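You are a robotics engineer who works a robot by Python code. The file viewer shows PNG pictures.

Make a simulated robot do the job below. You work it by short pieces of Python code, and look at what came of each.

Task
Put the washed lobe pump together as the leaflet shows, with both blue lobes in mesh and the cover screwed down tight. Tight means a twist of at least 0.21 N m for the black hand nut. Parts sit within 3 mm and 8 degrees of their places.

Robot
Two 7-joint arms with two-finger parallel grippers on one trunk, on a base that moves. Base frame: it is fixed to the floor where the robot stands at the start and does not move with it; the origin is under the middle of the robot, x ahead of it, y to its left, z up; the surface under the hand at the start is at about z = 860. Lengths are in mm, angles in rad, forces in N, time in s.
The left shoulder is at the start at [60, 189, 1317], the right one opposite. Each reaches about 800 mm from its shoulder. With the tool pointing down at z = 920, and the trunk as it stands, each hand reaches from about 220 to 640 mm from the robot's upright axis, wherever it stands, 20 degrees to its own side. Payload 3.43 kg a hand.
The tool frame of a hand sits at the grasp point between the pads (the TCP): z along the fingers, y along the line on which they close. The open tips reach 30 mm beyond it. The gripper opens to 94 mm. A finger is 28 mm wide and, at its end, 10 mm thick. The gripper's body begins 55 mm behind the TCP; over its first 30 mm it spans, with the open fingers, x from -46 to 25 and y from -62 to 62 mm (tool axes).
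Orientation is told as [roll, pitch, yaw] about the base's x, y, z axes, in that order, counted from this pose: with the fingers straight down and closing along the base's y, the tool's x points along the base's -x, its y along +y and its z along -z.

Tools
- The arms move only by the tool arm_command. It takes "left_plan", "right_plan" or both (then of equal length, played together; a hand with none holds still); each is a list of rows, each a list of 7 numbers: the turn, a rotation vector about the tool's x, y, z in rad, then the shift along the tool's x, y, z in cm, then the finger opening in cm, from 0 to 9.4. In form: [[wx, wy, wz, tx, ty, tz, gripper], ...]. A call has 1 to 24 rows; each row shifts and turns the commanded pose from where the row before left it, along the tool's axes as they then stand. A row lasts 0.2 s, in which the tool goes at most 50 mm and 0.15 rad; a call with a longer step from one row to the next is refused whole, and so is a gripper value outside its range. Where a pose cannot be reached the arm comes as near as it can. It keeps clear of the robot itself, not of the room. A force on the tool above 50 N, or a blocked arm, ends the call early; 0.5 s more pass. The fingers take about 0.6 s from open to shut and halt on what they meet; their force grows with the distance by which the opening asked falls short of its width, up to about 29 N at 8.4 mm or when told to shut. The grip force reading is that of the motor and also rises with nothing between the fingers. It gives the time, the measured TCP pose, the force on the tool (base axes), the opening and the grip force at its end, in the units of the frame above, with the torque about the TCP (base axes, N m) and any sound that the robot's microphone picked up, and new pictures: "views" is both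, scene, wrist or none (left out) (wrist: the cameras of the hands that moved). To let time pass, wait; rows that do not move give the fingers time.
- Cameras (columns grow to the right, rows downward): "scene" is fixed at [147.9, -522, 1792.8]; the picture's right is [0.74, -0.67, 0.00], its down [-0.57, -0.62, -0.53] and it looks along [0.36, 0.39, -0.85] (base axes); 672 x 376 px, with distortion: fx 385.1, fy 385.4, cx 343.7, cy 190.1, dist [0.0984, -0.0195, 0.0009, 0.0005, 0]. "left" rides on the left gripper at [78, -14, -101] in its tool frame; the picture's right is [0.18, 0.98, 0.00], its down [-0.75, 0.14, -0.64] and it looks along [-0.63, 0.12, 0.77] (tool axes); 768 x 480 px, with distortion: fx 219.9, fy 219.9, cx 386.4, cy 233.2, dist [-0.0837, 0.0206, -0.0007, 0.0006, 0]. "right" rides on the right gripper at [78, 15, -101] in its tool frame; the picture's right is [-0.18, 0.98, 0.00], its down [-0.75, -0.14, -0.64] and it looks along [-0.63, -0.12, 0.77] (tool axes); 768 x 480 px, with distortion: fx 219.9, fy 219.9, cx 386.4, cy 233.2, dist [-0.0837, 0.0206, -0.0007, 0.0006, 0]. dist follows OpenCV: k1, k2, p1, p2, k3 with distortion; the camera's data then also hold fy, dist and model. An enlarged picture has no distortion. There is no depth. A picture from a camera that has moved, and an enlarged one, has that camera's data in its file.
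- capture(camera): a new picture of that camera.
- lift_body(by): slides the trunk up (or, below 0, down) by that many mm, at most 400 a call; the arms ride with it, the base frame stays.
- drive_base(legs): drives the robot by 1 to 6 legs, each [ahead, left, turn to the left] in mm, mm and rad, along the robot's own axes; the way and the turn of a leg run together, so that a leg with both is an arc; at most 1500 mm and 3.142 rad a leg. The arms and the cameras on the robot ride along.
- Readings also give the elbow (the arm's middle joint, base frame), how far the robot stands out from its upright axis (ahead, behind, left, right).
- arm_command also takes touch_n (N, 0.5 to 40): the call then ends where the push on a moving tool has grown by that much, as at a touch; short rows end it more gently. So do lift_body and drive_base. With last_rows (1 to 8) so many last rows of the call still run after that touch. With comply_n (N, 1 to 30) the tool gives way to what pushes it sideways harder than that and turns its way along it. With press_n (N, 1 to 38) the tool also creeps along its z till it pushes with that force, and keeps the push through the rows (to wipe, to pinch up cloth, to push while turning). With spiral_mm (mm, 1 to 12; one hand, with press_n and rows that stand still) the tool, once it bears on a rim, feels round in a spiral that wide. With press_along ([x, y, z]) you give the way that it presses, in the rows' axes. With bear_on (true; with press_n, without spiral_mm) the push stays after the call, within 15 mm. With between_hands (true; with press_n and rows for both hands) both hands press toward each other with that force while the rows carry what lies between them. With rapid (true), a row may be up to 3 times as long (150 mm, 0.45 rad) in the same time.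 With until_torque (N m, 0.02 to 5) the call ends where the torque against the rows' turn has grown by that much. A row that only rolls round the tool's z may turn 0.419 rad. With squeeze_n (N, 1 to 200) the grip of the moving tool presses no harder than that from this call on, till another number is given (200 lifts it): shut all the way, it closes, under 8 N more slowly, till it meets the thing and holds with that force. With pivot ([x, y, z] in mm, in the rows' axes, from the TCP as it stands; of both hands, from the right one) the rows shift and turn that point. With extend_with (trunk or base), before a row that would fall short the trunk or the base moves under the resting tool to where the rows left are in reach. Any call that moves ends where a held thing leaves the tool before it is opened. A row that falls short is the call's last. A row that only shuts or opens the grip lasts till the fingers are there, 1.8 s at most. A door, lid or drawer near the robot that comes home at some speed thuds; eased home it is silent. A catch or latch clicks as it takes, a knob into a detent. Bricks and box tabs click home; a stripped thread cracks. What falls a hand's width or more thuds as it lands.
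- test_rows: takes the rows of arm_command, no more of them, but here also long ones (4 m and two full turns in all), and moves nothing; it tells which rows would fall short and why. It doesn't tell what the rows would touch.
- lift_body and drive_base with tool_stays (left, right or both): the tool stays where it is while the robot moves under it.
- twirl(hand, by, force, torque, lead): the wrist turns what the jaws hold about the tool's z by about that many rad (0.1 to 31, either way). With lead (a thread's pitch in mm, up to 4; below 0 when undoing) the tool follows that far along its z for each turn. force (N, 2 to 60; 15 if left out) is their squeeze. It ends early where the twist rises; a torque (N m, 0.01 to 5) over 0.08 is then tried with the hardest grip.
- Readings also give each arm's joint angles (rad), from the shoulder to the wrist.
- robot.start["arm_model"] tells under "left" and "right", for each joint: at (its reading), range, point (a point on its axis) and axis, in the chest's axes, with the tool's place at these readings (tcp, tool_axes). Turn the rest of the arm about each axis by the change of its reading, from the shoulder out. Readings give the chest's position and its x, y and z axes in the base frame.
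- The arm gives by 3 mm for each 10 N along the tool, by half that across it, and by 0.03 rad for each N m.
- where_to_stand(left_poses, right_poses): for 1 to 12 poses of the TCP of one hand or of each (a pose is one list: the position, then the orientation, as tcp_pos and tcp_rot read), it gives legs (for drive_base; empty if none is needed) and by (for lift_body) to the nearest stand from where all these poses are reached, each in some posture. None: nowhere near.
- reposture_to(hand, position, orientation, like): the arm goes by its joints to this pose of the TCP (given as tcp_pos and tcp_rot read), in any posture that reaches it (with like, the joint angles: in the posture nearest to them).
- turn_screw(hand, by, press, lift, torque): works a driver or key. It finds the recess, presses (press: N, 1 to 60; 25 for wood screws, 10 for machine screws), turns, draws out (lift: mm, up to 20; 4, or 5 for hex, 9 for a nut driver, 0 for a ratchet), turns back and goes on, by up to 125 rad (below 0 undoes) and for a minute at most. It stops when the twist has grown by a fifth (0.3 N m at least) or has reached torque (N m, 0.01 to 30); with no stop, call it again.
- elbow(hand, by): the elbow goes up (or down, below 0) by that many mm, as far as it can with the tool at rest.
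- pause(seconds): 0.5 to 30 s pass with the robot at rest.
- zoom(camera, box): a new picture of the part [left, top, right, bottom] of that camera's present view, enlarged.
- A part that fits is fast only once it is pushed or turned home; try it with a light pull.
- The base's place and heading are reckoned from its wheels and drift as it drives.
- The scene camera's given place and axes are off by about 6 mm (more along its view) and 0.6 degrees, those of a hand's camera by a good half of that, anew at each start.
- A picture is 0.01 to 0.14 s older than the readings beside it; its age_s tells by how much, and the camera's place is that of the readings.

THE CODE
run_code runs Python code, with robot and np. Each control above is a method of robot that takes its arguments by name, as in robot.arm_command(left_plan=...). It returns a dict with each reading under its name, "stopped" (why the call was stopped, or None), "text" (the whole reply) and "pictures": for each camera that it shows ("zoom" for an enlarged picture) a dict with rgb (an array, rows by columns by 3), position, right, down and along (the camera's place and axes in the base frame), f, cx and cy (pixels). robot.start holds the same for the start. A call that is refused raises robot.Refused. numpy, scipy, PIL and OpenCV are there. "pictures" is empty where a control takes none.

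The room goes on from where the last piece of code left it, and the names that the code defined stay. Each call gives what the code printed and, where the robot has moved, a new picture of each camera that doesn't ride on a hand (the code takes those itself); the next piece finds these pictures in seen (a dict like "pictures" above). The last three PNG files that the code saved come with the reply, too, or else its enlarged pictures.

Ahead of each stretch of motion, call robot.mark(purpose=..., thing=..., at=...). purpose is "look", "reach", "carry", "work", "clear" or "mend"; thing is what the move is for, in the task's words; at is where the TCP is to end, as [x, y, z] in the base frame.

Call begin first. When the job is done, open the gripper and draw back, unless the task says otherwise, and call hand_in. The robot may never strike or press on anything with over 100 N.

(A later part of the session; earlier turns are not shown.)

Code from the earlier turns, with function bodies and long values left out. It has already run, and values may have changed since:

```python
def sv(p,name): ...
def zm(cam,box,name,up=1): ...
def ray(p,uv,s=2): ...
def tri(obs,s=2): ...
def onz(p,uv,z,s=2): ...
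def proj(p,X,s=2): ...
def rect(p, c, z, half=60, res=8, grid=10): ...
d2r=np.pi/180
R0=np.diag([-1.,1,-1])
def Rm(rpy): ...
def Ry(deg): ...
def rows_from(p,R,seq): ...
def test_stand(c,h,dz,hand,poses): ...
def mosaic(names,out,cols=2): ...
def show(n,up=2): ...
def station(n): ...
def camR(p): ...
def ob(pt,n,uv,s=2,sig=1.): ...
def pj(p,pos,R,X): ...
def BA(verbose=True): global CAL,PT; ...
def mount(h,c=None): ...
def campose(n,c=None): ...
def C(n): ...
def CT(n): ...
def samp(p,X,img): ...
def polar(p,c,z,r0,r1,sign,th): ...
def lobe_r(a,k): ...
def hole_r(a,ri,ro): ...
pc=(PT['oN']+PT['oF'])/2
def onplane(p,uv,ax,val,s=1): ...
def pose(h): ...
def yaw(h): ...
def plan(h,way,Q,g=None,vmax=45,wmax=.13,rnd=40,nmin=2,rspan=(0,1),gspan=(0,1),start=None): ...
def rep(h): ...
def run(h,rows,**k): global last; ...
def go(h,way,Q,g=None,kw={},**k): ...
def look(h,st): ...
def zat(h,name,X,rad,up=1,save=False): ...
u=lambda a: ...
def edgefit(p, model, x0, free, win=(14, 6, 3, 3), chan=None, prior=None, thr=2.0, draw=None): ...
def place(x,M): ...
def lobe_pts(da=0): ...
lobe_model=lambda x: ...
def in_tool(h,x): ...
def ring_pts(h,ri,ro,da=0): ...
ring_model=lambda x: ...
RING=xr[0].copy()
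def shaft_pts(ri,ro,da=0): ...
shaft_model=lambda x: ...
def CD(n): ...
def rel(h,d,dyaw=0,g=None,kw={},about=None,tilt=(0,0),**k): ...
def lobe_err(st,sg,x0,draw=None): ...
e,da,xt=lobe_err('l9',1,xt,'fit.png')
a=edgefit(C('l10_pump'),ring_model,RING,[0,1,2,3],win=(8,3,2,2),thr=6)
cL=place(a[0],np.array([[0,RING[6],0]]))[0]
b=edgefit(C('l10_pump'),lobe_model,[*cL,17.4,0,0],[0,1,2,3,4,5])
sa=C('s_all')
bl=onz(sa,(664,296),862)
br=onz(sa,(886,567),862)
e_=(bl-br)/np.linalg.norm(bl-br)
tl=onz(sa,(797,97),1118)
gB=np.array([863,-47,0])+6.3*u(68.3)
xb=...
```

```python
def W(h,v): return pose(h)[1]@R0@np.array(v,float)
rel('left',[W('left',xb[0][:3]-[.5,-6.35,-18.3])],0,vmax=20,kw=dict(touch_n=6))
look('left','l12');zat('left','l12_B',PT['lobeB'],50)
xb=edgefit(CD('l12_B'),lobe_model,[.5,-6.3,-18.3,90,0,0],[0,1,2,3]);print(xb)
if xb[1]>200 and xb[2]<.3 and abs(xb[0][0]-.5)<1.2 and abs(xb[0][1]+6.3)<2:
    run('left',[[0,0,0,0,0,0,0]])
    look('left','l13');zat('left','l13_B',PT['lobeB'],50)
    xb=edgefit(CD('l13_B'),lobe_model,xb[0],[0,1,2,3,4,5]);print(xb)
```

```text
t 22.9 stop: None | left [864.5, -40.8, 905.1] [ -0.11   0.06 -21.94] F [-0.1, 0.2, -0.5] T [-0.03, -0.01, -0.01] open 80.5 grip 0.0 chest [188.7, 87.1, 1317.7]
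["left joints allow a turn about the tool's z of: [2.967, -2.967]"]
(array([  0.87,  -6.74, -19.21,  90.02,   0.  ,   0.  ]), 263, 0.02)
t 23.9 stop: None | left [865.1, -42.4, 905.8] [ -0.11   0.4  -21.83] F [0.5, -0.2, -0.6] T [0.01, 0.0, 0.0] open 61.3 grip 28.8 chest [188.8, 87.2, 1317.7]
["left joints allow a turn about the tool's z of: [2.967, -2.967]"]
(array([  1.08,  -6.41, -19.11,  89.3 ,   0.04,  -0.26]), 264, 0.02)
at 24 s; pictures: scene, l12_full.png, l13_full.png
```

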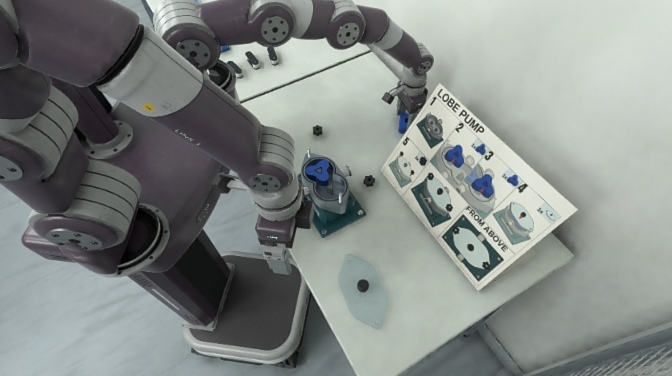

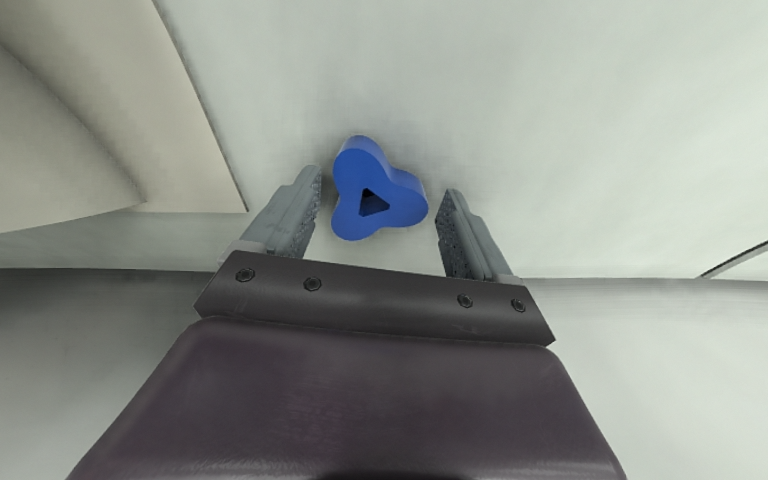

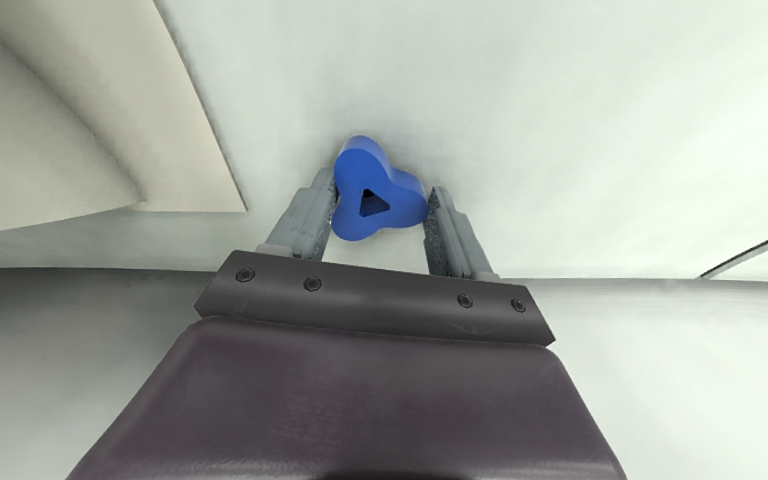

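```python
ps=17.4-xb[0][3]
cR=np.array([488.7,-101.0,962.4])
tR=cR+[0,0,25]-Ry(ps)@R0@xb[0][:3];print(tR,ps)
robot.mark(purpose='carry',thing='second blue lobe onto the right shaft',at=list(tR-[0,0,13]))
p0=pose('left')[0]
if go('left',[p0+[-6,2,90],[700,-28,1062],[tR[0]+4,tR[1]+2,1062],tR+[0,0,11]],ps,0,vmax=45,rnd=70,rspan=(.3,.85)):
    e,da,xt=lobe_err('l14',-1,xb[0],'fit.png')
```

```text
[ 494.45  -97.99 1006.51] -71.8970415971817
t 28.6 stop: None | left [494.9, -98.4, 1016.0] [  0.17  -0.06 -71.73] F [1.0, 0.5, -1.4] T [-0.01, -0.01, 0.0] open 61.3 grip 28.9 chest [188.0, 87.6, 1318.3]
["left joints allow a turn about the tool's z of: [5.76, -5.934]"]
ring [494.41 -72.23 962.42 -12.66] (237, 0.01) in hand (array([  0.92,  -6.44, -19.08,  89.28,   0.01,  -0.04]), 265, 0.03) 
 err [  0.65   0.27 -10.75] dyaw -0.19 lean [-0.3   0.01] tcp [ 492.8   -98.84 1017.28]
at 29 s; pictures: scene, l14_full.png, fit.png
```

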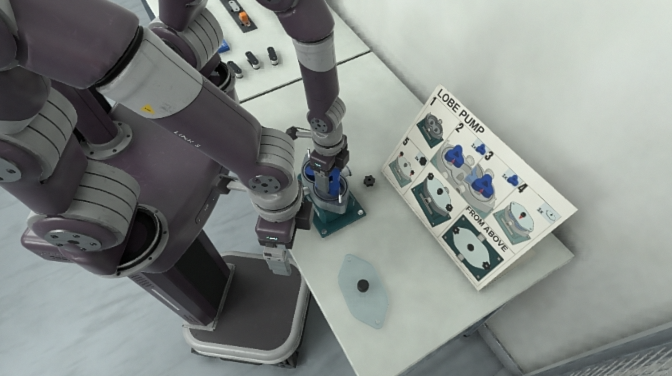

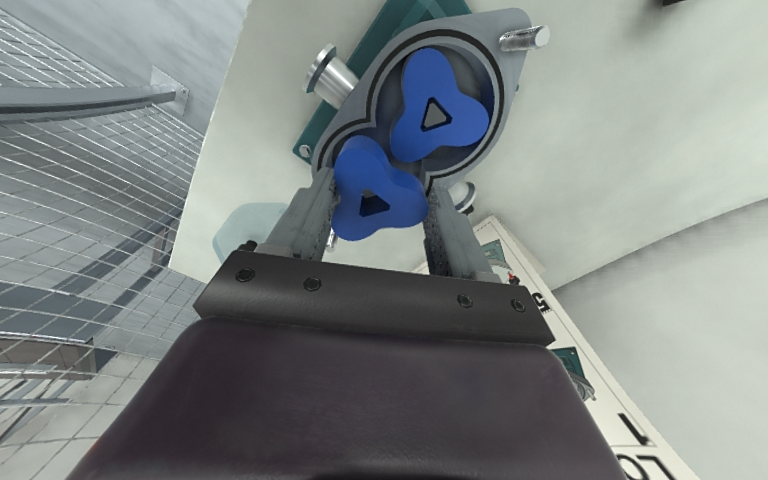

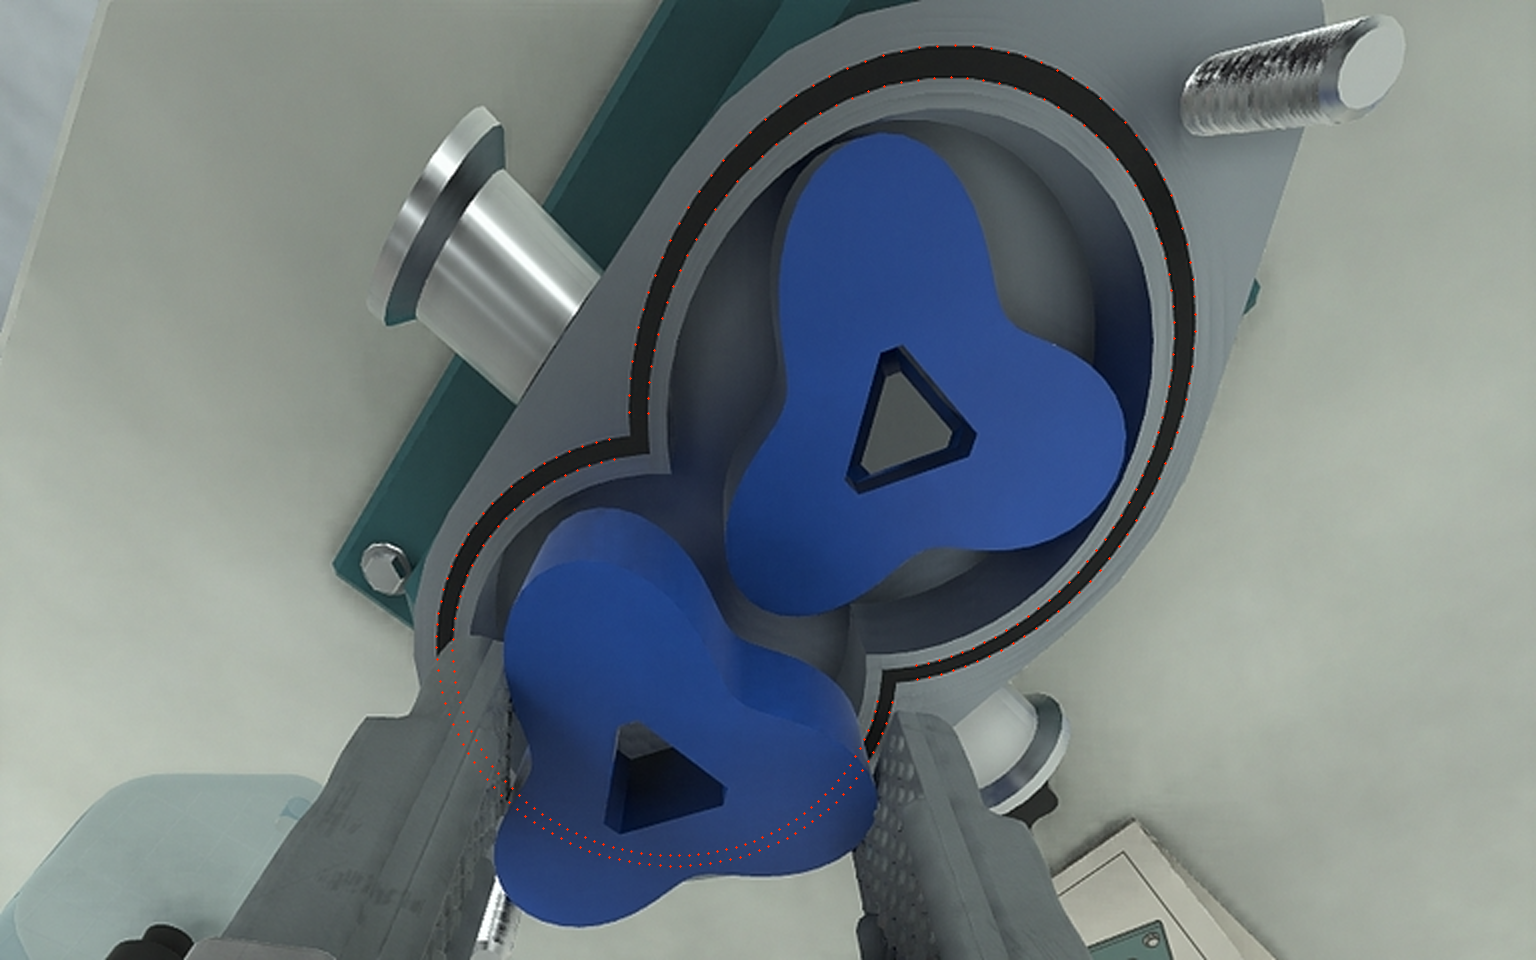

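```python
rel('left',[e+[0,0,2]],da,vmax=6)
e,da,xt=lobe_err('l15',-1,xt)
if np.hypot(*e[:2])<.6 and abs(da)<1:
    rel('left',[e+[0,0,-13.4]],0,vmax=8,kw=dict(touch_n=5))
    e,da,xt=lobe_err('l16',-1,xt,'fit.png')
```

```text
t 29.3 stop: None | left [495.4, -98.2, 1007.7] [  0.29  -0.06 -71.85] F [0.7, 0.4, -1.5] T [0.01, 0.02, 0.02] open 61.3 grip 29.4 chest [188.1, 87.4, 1318.3]
["left joints allow a turn about the tool's z of: [5.585, -3.142]"]
ring [495.44 -72.15 959.68 -12.95] (140, 0.52) in hand (array([  0.89,  -6.48, -19.03,  89.25,   0.03,  -0.15]), 261, 0.22) 
 err [-0.25 -3.43 -3.84] dyaw -0.46 lean [-0.3  -0.02] tcp [ 494.63  -95.1  1007.58]
at 29 s; pictures: scene, l15_full.png
```

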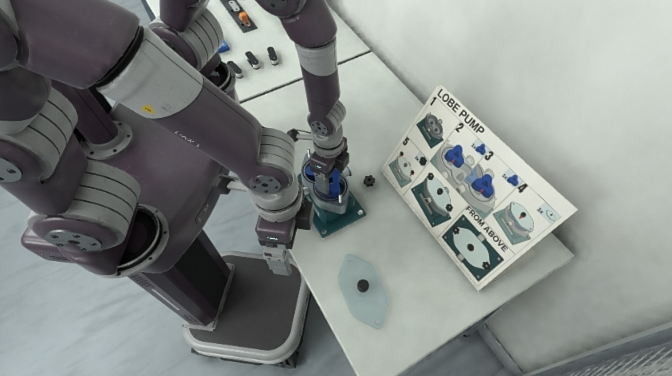

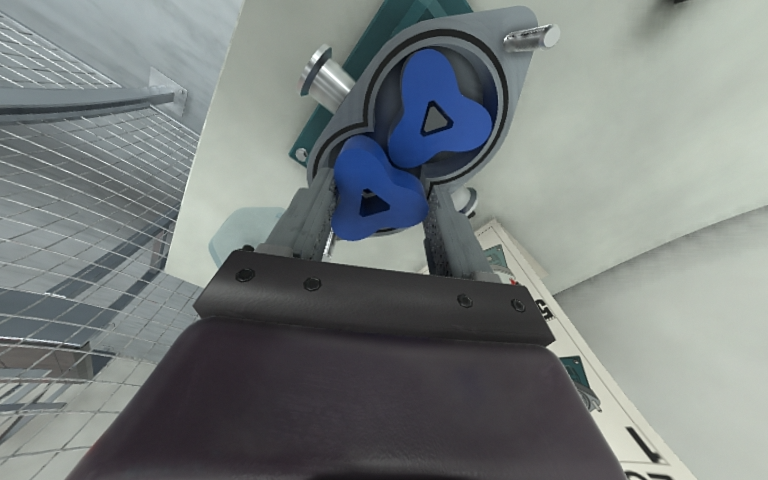

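```python
def ringfit(n,draw=None,thr=6):
    best=None
    for d in [(0,0),(2.5,0),(-2.5,0),(0,2.5),(0,-2.5),(2,2),(-2,2),(2,-2),(-2,-2)]:
        x=RING.copy();x[:2]+=d
        a=edgefit(C(n),ring_model,x,[0,1,2,3],win=(6,3,2,1),thr=thr)
        if best is None or a[1]>best[1]: best=a
    return edgefit(C(n),ring_model,best[0],[0,1,2,3],win=(2,2),thr=thr,draw=draw)
def toolpose(n):
    pos,Rc=campose(n);mp,mR=mount(n[0]);return pos-Rc@mR.T@mp,Rc@mR.T@R0
def lobe_err(st,sg,x0,draw=None):
    look('left',st);zat('left',st+'_pump',pc+[0,0,5],80)
    n=st+'_pump';a=ringfit(n,draw)
    xt=edgefit(CD(n),lobe_model,x0,[0,1,2,3,4,5]);t,R=toolpose(n)
    bot=t+R@place(xt[0],np.array([[0,0,-25.]]))[0];top=t+R@xt[0][:3];tip=t+R@place(xt[0],np.array([[30,0,0.]]))[0]-top
    c=place(a[0],np.array([[0,sg*RING[6],0]]))[0];da=(a[0][3]+30-np.arctan2(tip[1],tip[0])/d2r+60)%120-60
    print('ring',a[0][:4],a[1:],'in hand',xt,'\n err',c-bot,'dyaw',round(da,2),'lean',(top-bot)[:2]/25/d2r,'tcp',t)
    return c-bot,da,xt[0]
e,da,xt=lobe_err('l15',-1,xt,'fit.png')
```

```text
ring [495.39 -69.54 962.08 -12.59] (251, 0.01) in hand (array([  0.86,  -6.46, -18.96,  89.29,   0.12,  -0.09]), 259, 0.23) 
 err [-0.14 -0.93 -1.51] dyaw -0.14 lean [-0.37 -0.1 ] tcp [ 494.63  -95.1  1007.58]
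at 29 s; pictures: l15_full.png, fit.png
```

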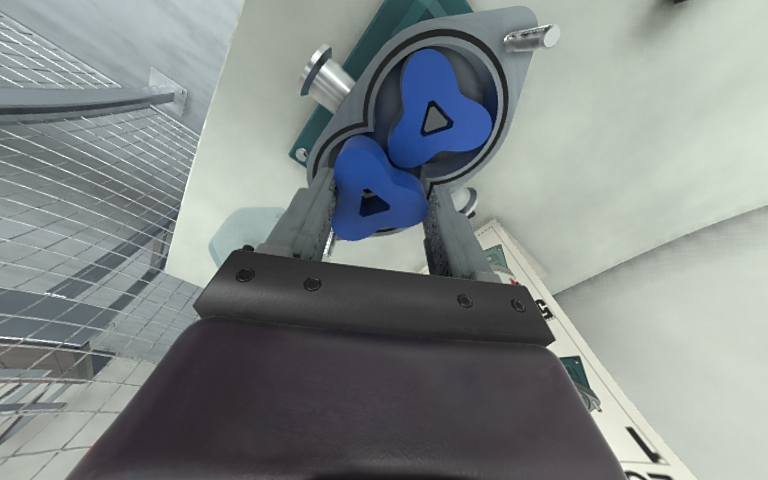

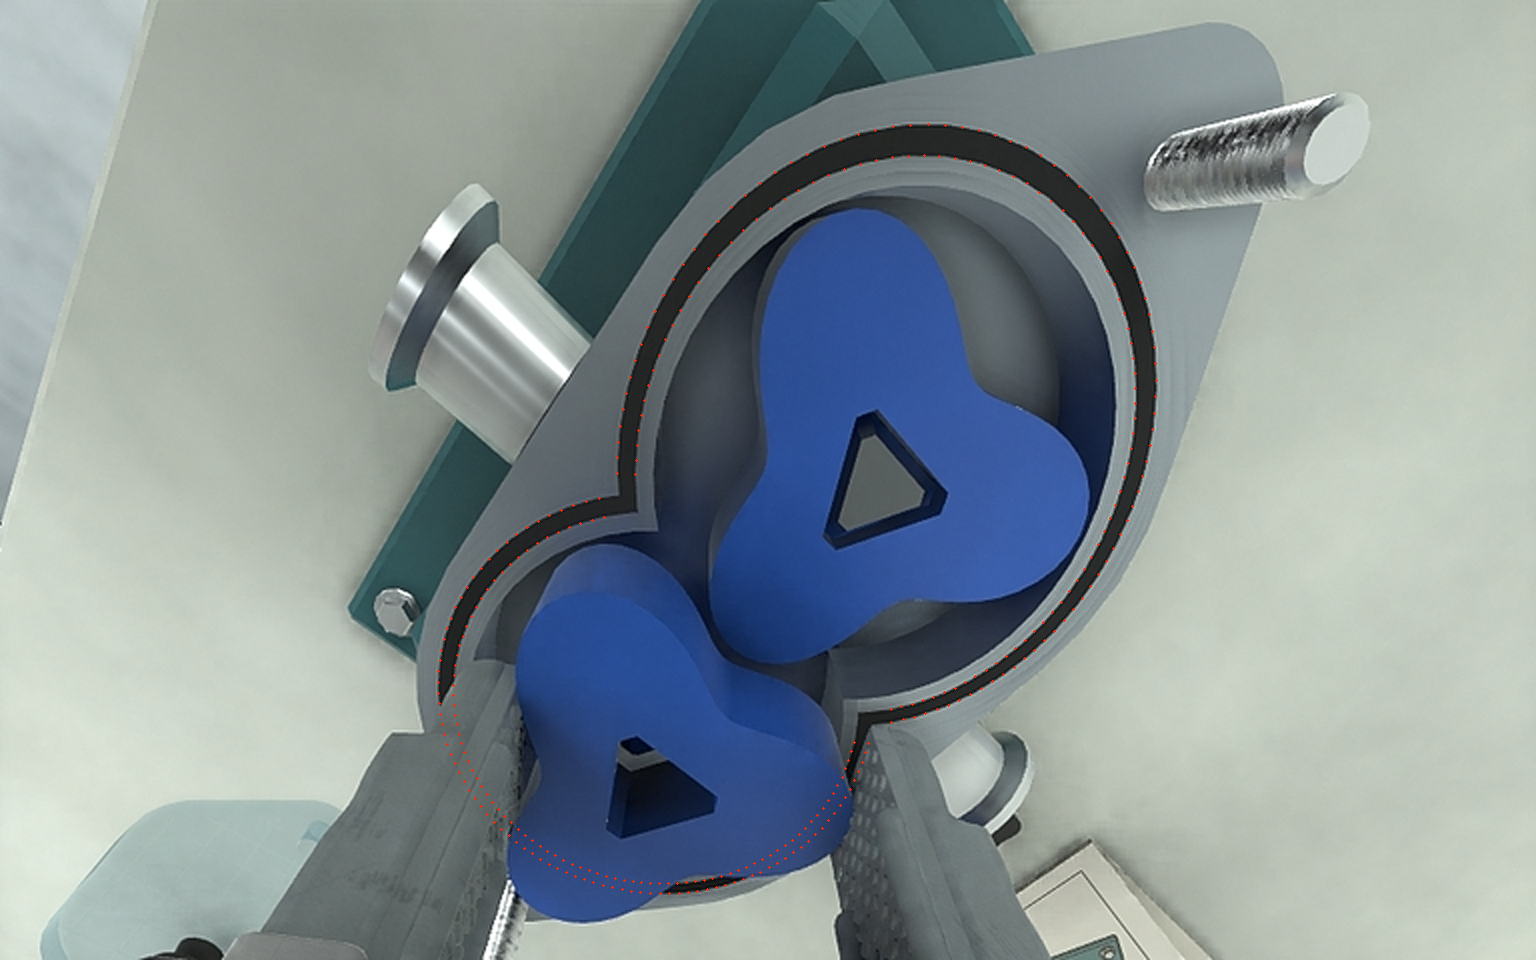

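```python
p0,R_=pose('left')
rows=rows_from(p0,R_,[(p0+[-.1,-.8,z],R_,0) for z in(-.5,-2.5,-6.5,-11,-14.9)])
run('left',rows,touch_n=5)
e,da,xt=lobe_err('l16',-1,xt,'fit.png')
```

```text
t 30.7 stop: None | left [494.4, -98.0, 991.8] [  0.29  -0.06 -71.85] F [0.5, 0.6, -0.7] T [0.06, 0.0, 0.01] open 61.3 grip 29.0 chest [188.0, 87.5, 1318.3]
["left joints allow a turn about the tool's z of: [5.585, -5.934]"]
ring [495.1  -72.99 962.18 -12.63] (287, 0.01) in hand (array([  0.87,  -6.5 , -18.99,  89.25,   0.03,  -0.18]), 260, 0.03) 
 err [ 0.27  0.12 13.26] dyaw -0.12 lean [-0.29 -0.02] tcp [493.98 -99.56 992.93]
at 31 s; pictures: scene, l16_full.png, fit.png
```

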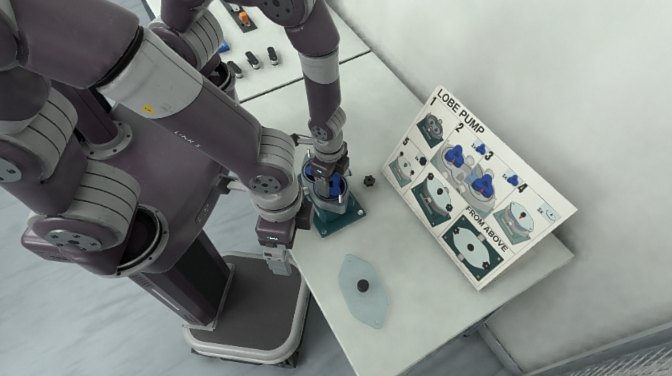

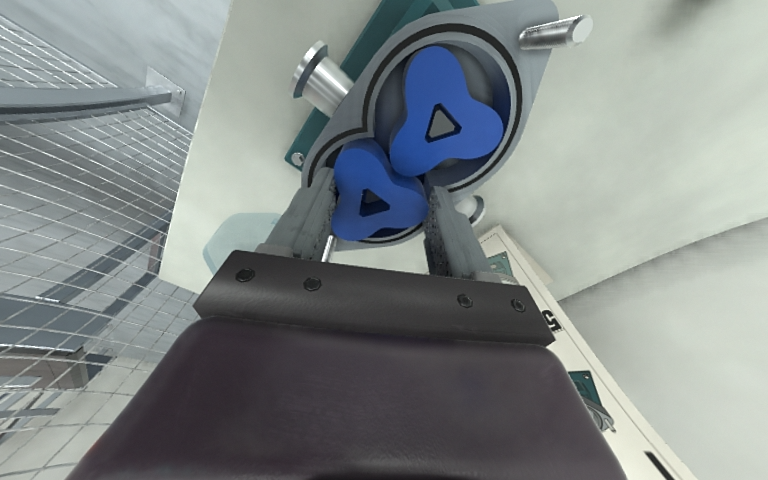

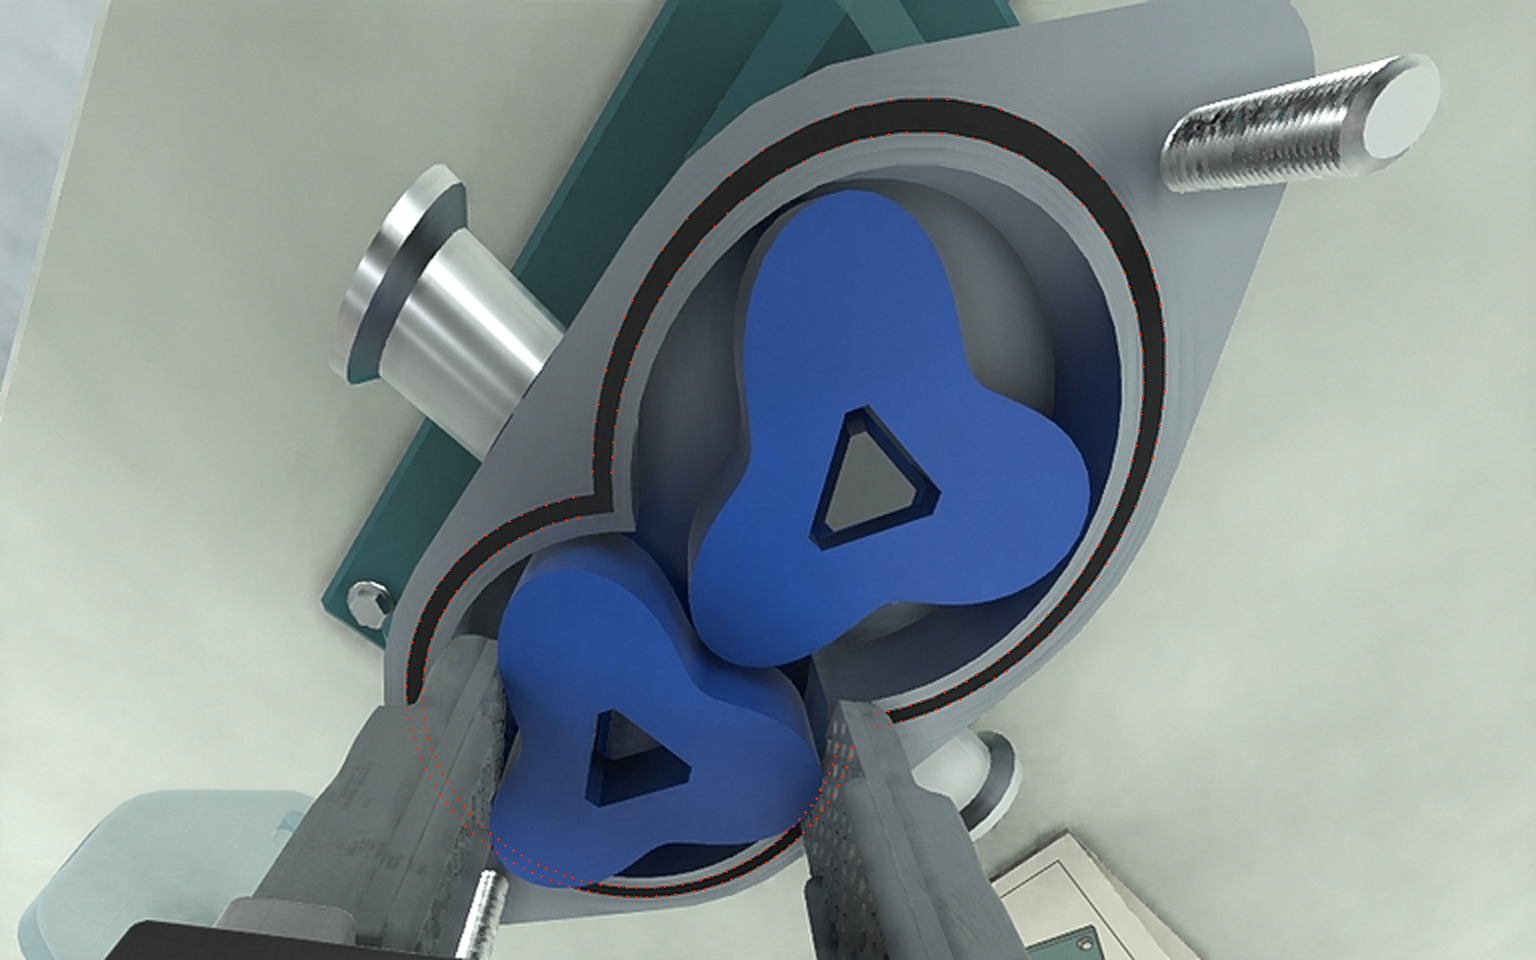

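```python
robot.mark(purpose='clear',thing='second blue lobe',at=list(pose('left')[0]))
run('left',[[0,0,0,0,0,0,7.4]])
look('left','l17');zat('left','l17_pump',pc+[0,0,5],80,2,True)
a=ringfit('l17_pump');print(a)
for sg in(1,-1):
    c=place(a[0],np.array([[0,sg*RING[6],0]]))[0]
    b=edgefit(C('l17_pump'),lobe_model,[*c,17.4,0,0],[0,1,2,3,4,5]);print(b,b[0][:3]-c)
zm('left',[510,0,605,65],'l17_stud',2);
```

```text
t 31.3 stop: None | left [494.3, -98.5, 992.2] [  0.17  -0.06 -71.73] F [0.6, 0.4, -0.3] T [-0.01, 0.03, 0.0] open 74.6 grip 0.0 chest [187.9, 87.5, 1318.3]
["left joints allow a turn about the tool's z of: [5.585, -5.934]"]
(array([495.08, -73.01, 962.18, -12.63,   0.  ,   0.  ,  29.96,  41.44,  44.46]), 312, 0.01)
(array([501.93, -43.6 , 961.48,  17.24,  -0.18,  -0.15]), 264, 0.01) [ 0.3   0.18 -0.71]
(array([ 488.33, -102.03,  961.9 ,   16.96,   -0.06,    0.42]), 261, 0.02) [-0.19  0.21 -0.29]
l17_stud 6.43 times; it has an f, cx and cy of its own (480, 768, 3) 1412.9 -803.5 1631.2
at 31 s; pictures: scene, l17_full.png, l17_pump_v.png, l17_stud.png
```

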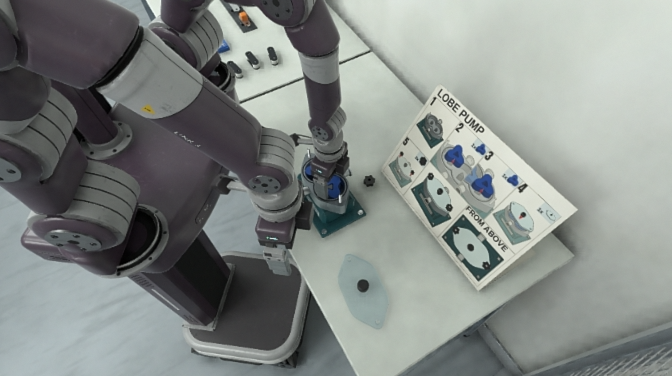

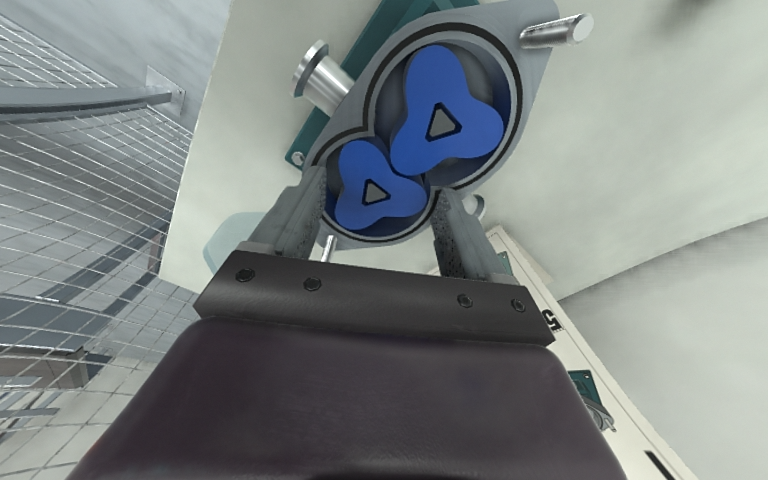

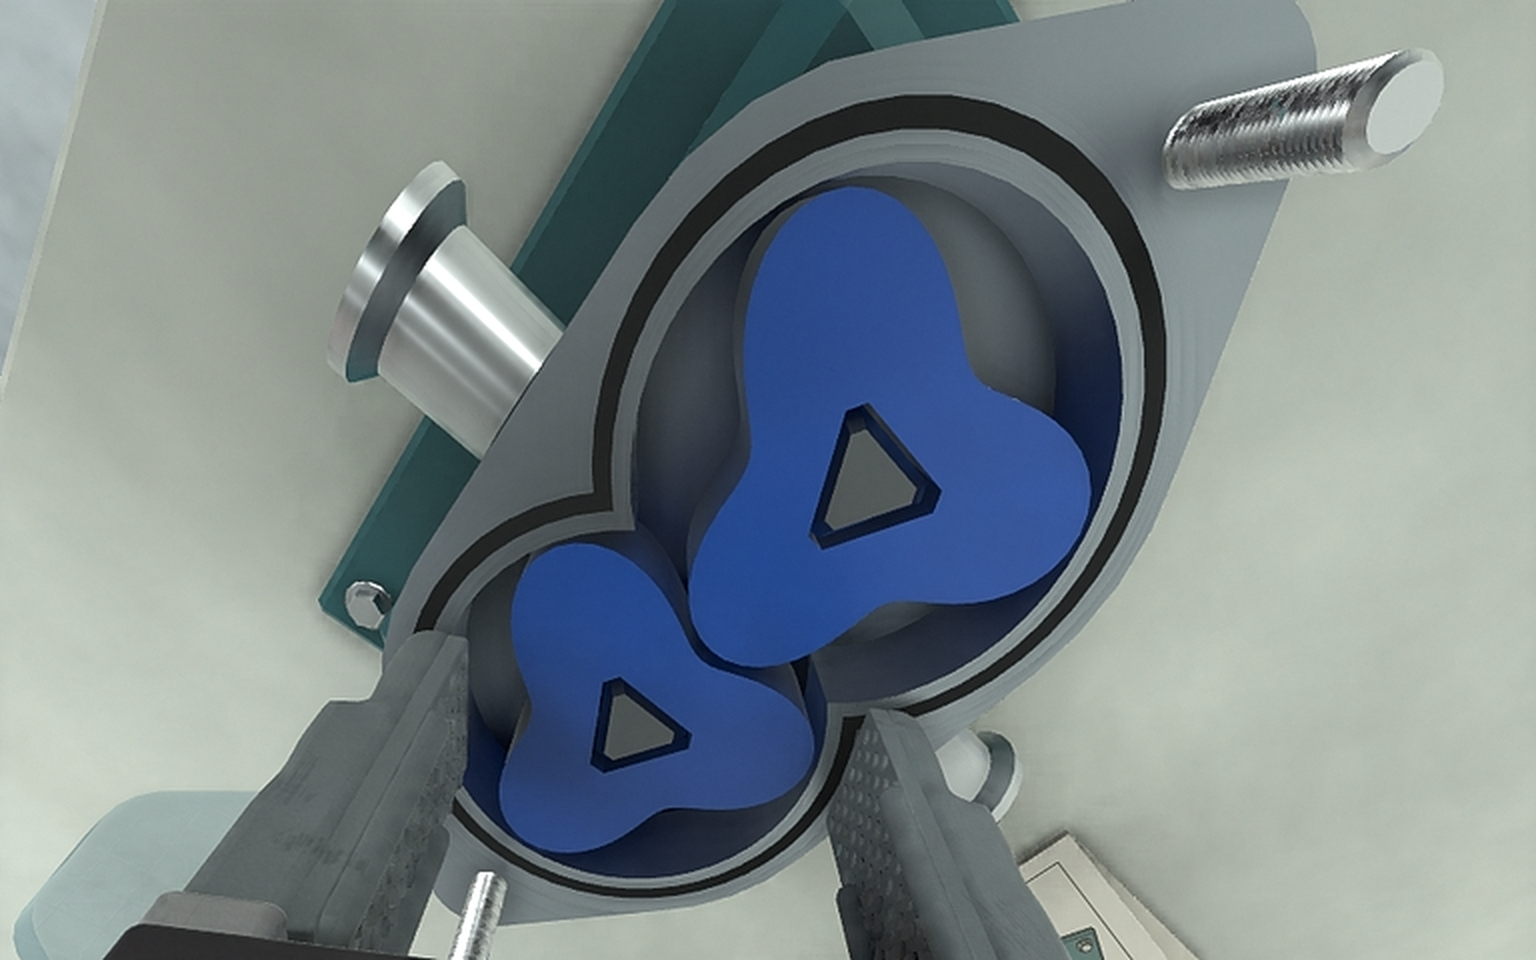

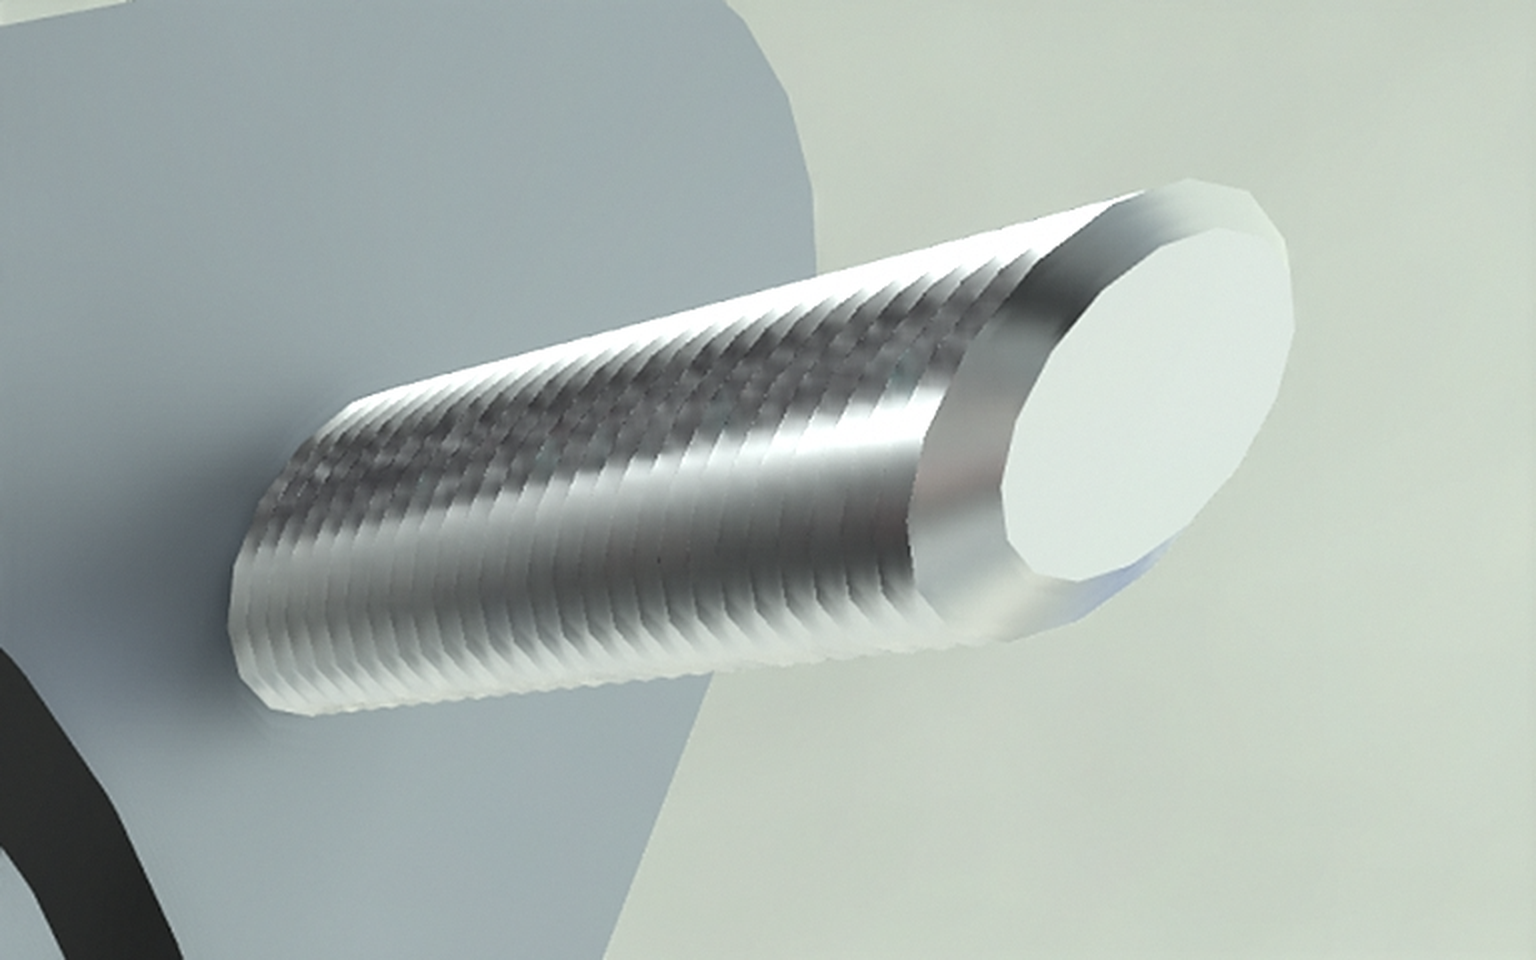

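```python
nL=PT['nutL'].copy()
robot.mark(purpose='reach',thing='left black hand nut (and clear of the pump for the cover)',at=[nL[0],nL[1],935])
p0=pose('left')[0]
ok=go('left',[p0+[0,0,62],[nL[0]-8,nL[1]-12,1045],[nL[0],nL[1],935]],-12,50,rnd=70,rspan=(.2,.8),gspan=(.25,.6))
look('left','l18');zat('left','l18_nut',nL-[0,0,6],30,2,True)
kn=(PT['holeL']+PT['holeR'])/2
if ok:
    robot.mark(purpose='reach',thing='cover, by its knob',at=[kn[0],kn[1],912])
    go('right',[[kn[0]-10,kn[1]+7,1030],[kn[0],kn[1],955]],-20.7,50,rnd=80,rspan=(0,.8),gspan=(.1,.6))
    look('right','r2');zat('right','r2_cover',kn,95,2,True)
```

```text
t 36.5 stop: None | left [638.5, 123.5, 935.7] [ -0.34  -0.23 -12.09] F [-0.3, 0.2, 0.3] T [0.0, -0.01, 0.01] open 49.2 grip 0.1 chest [188.0, 88.2, 1315.5]
["left joints allow a turn about the tool's z of: [5.76, -5.934]"]
t 39.5 stop: None | right [384.6, -329.9, 954.3] [ -0.29  -0.17 -20.68] F [0.3, -0.3, 0.6] T [-0.01, -0.03, -0.01] open 49.5 grip 0.0 chest [189.6, 87.7, 1315.3]
["right joints allow a turn about the tool's z of: [3.316, -2.618]"]
at 40 s; pictures: scene, l18_nut_v.png, r2_full.png, r2_cover_v.png
```

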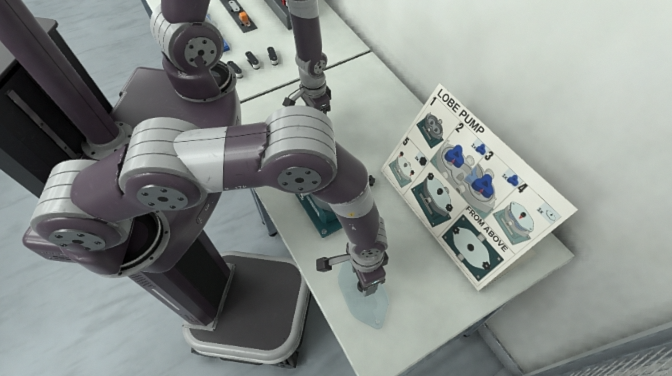

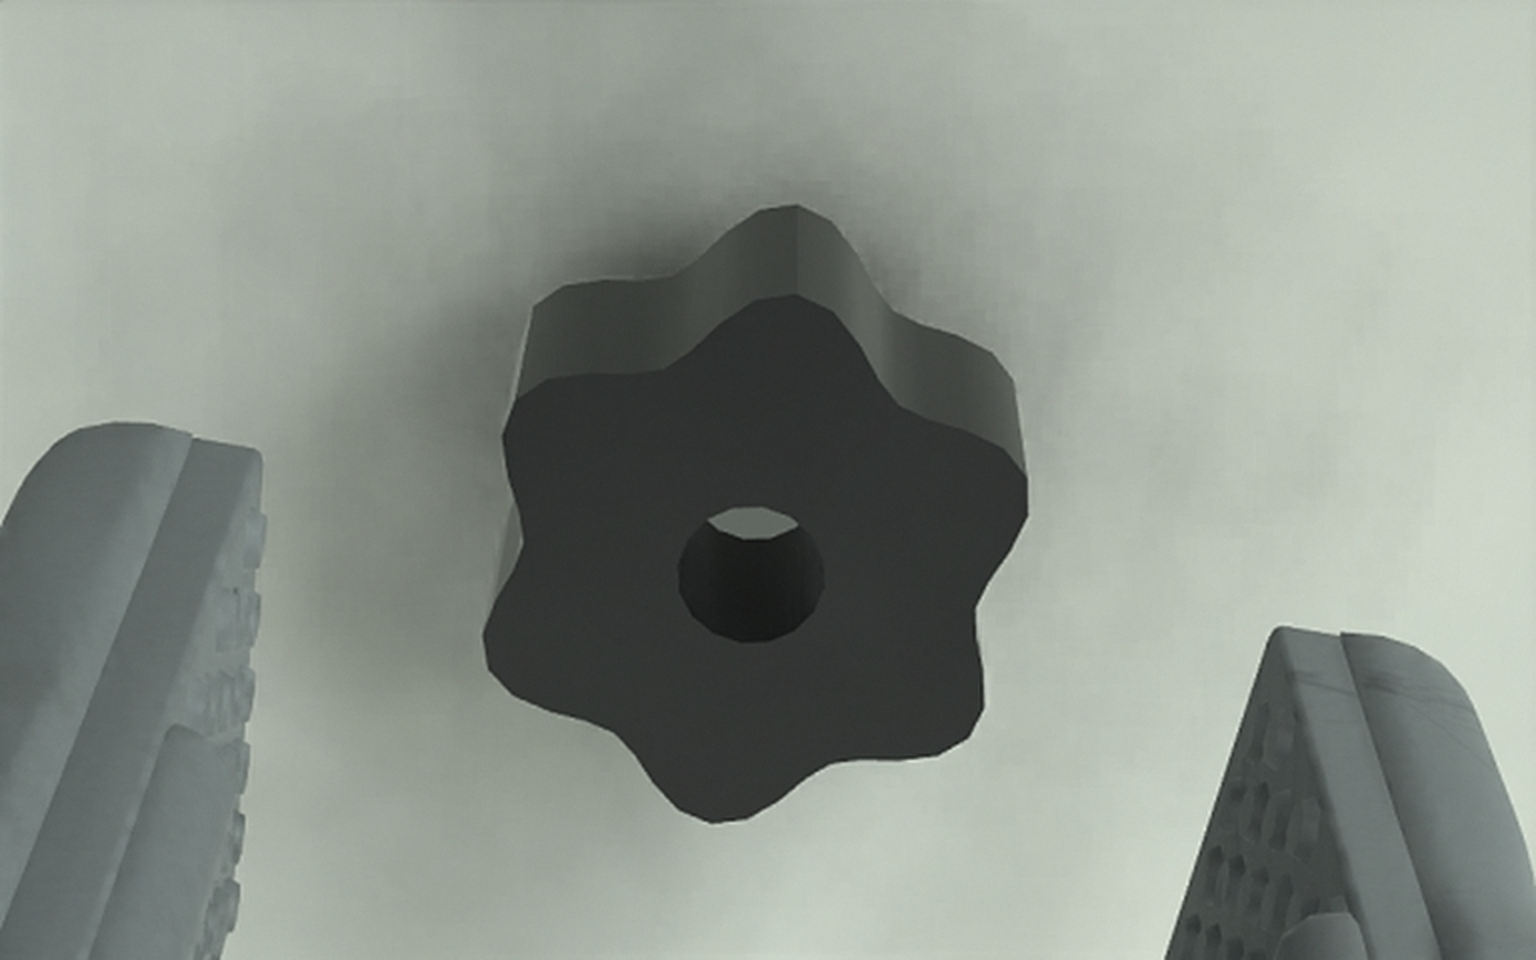

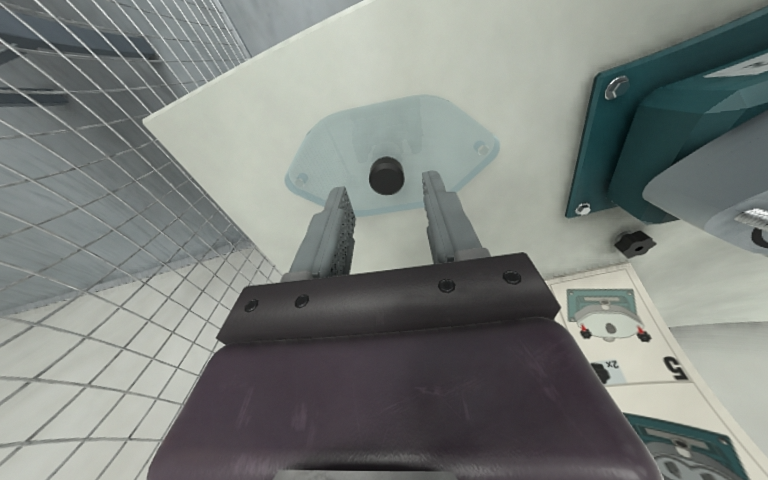

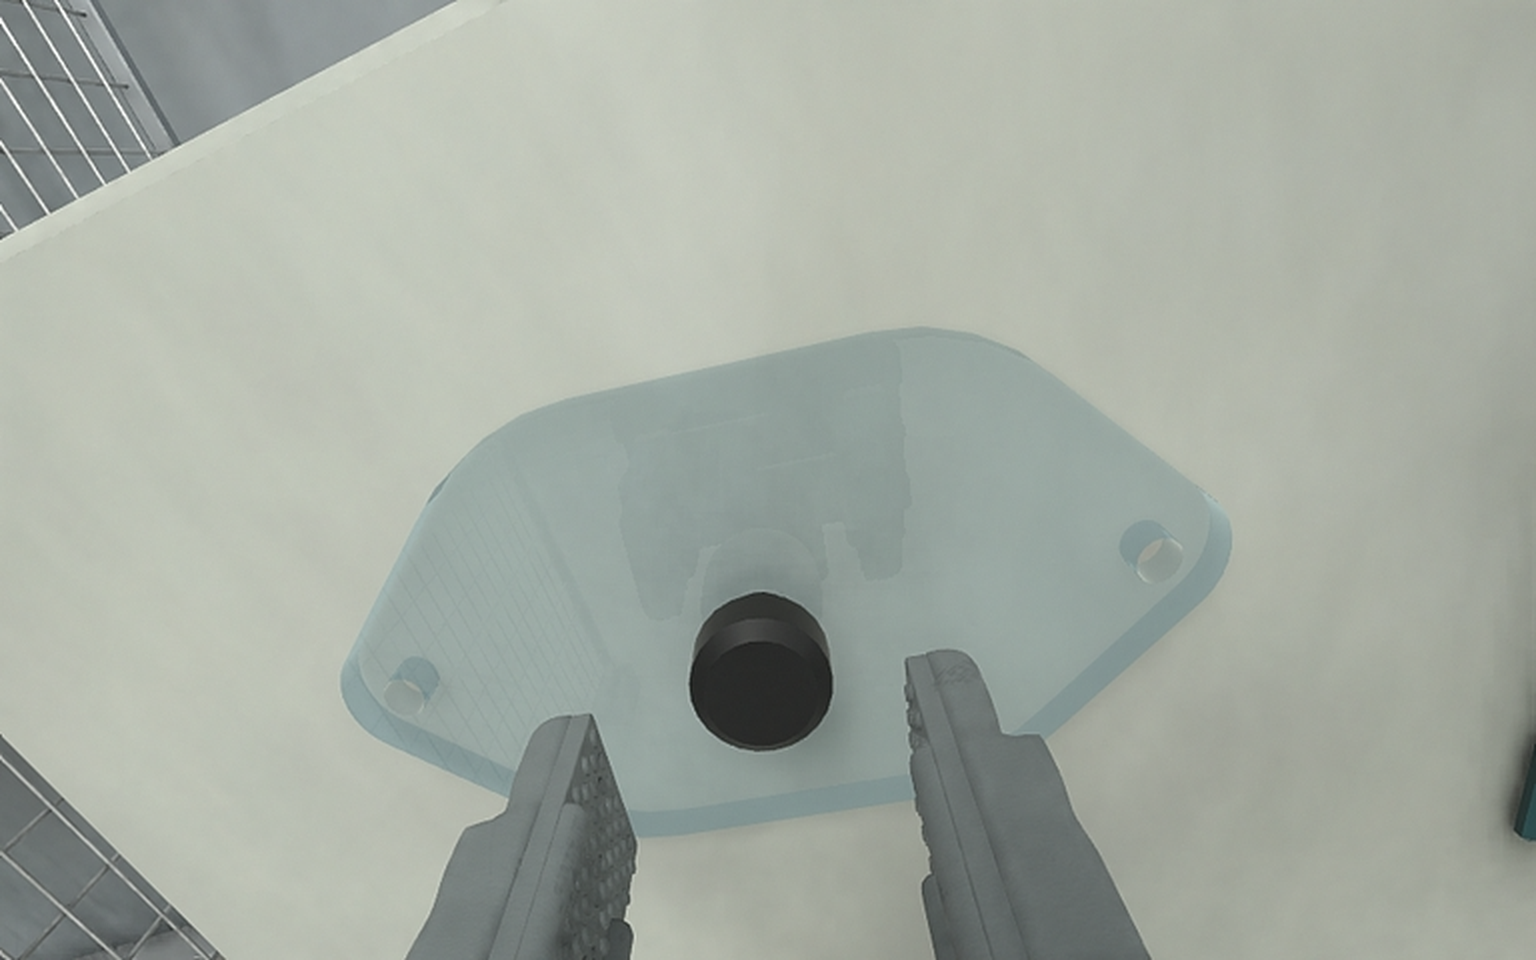

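```python
zat('right','r2_hR',PT['holeR'],17);zat('right','r2_hL',PT['holeL'],17);zat('right','r2_k',PT['knob'],25);zat('right','r2_nutR',PT['nutR']-[0,0,8],30)
mosaic(['r2_hR','r2_hL','r2_k','r2_nutR'],'m1.png')
print(np.linalg.norm(PT['studLtop']-PT['studRtop']))
p=CD('r2_cover')
for nm,a,b in[('top',(405,695),(1158,562)),('bot',(419,676),(1143,544))]:
    for z in(-78,-80,-82,-84,-90,-92,-94):
        A_,B_=onz(p,a,z),onz(p,b,z);print(nm,A_,B_,np.linalg.norm(A_-B_))
print(onz(p,(761,695),-51.5),onz(p,(689,682),-54),onz(p,(833,682),-54))
```

```text
165.56590038514233
top [ -2.52 -79.81 -78.  ] [ -1.83  81.33 -78.  ] 161.14205997626016
top [ -1.69 -80.86 -80.  ] [ -0.99  82.07 -80.  ] 162.9354711095128
top [ -0.86 -81.91 -82.  ] [ -0.15  82.81 -82.  ] 164.72888224276537
top [ -0.03 -82.96 -84.  ] [  0.69  83.56 -84.  ] 166.52229337601796
top [  2.47 -86.11 -90.  ] [  3.22  85.79 -90.  ] 171.90252677577573
top [  3.31 -87.16 -92.  ] [  4.06  86.53 -92.  ] 173.69593790902834
top [  4.14 -88.21 -94.  ] [  4.9   87.27 -94.  ] 175.4893490422809
bot [ -6.19 -74.82 -78.  ] [ -6.02  78.06 -78.  ] 152.87830609393814
bot [ -5.4  -75.81 -80.  ] [ -5.22  78.77 -80.  ] 154.57974677442874
bot [ -4.61 -76.81 -82.  ] [ -4.43  79.47 -82.  ] 156.28118745491932
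bot [ -3.82 -77.8  -84.  ] [ -3.64  80.18 -84.  ] 157.98262813540993
bot [ -1.44 -80.78 -90.  ] [ -1.25  82.3  -90.  ] 163.08695017688174
bot [ -0.65 -81.78 -92.  ] [ -0.46  83.01 -92.  ] 164.7883908573724
bot [  0.14 -82.77 -94.  ] [  0.33  83.72 -94.  ] 166.48983153786298
[ -1.13   0.24 -51.5 ] [ -5.06 -12.95 -54.  ] [ -0.01  13.96 -54.  ]
at 40 s; pictures: m1.png
```

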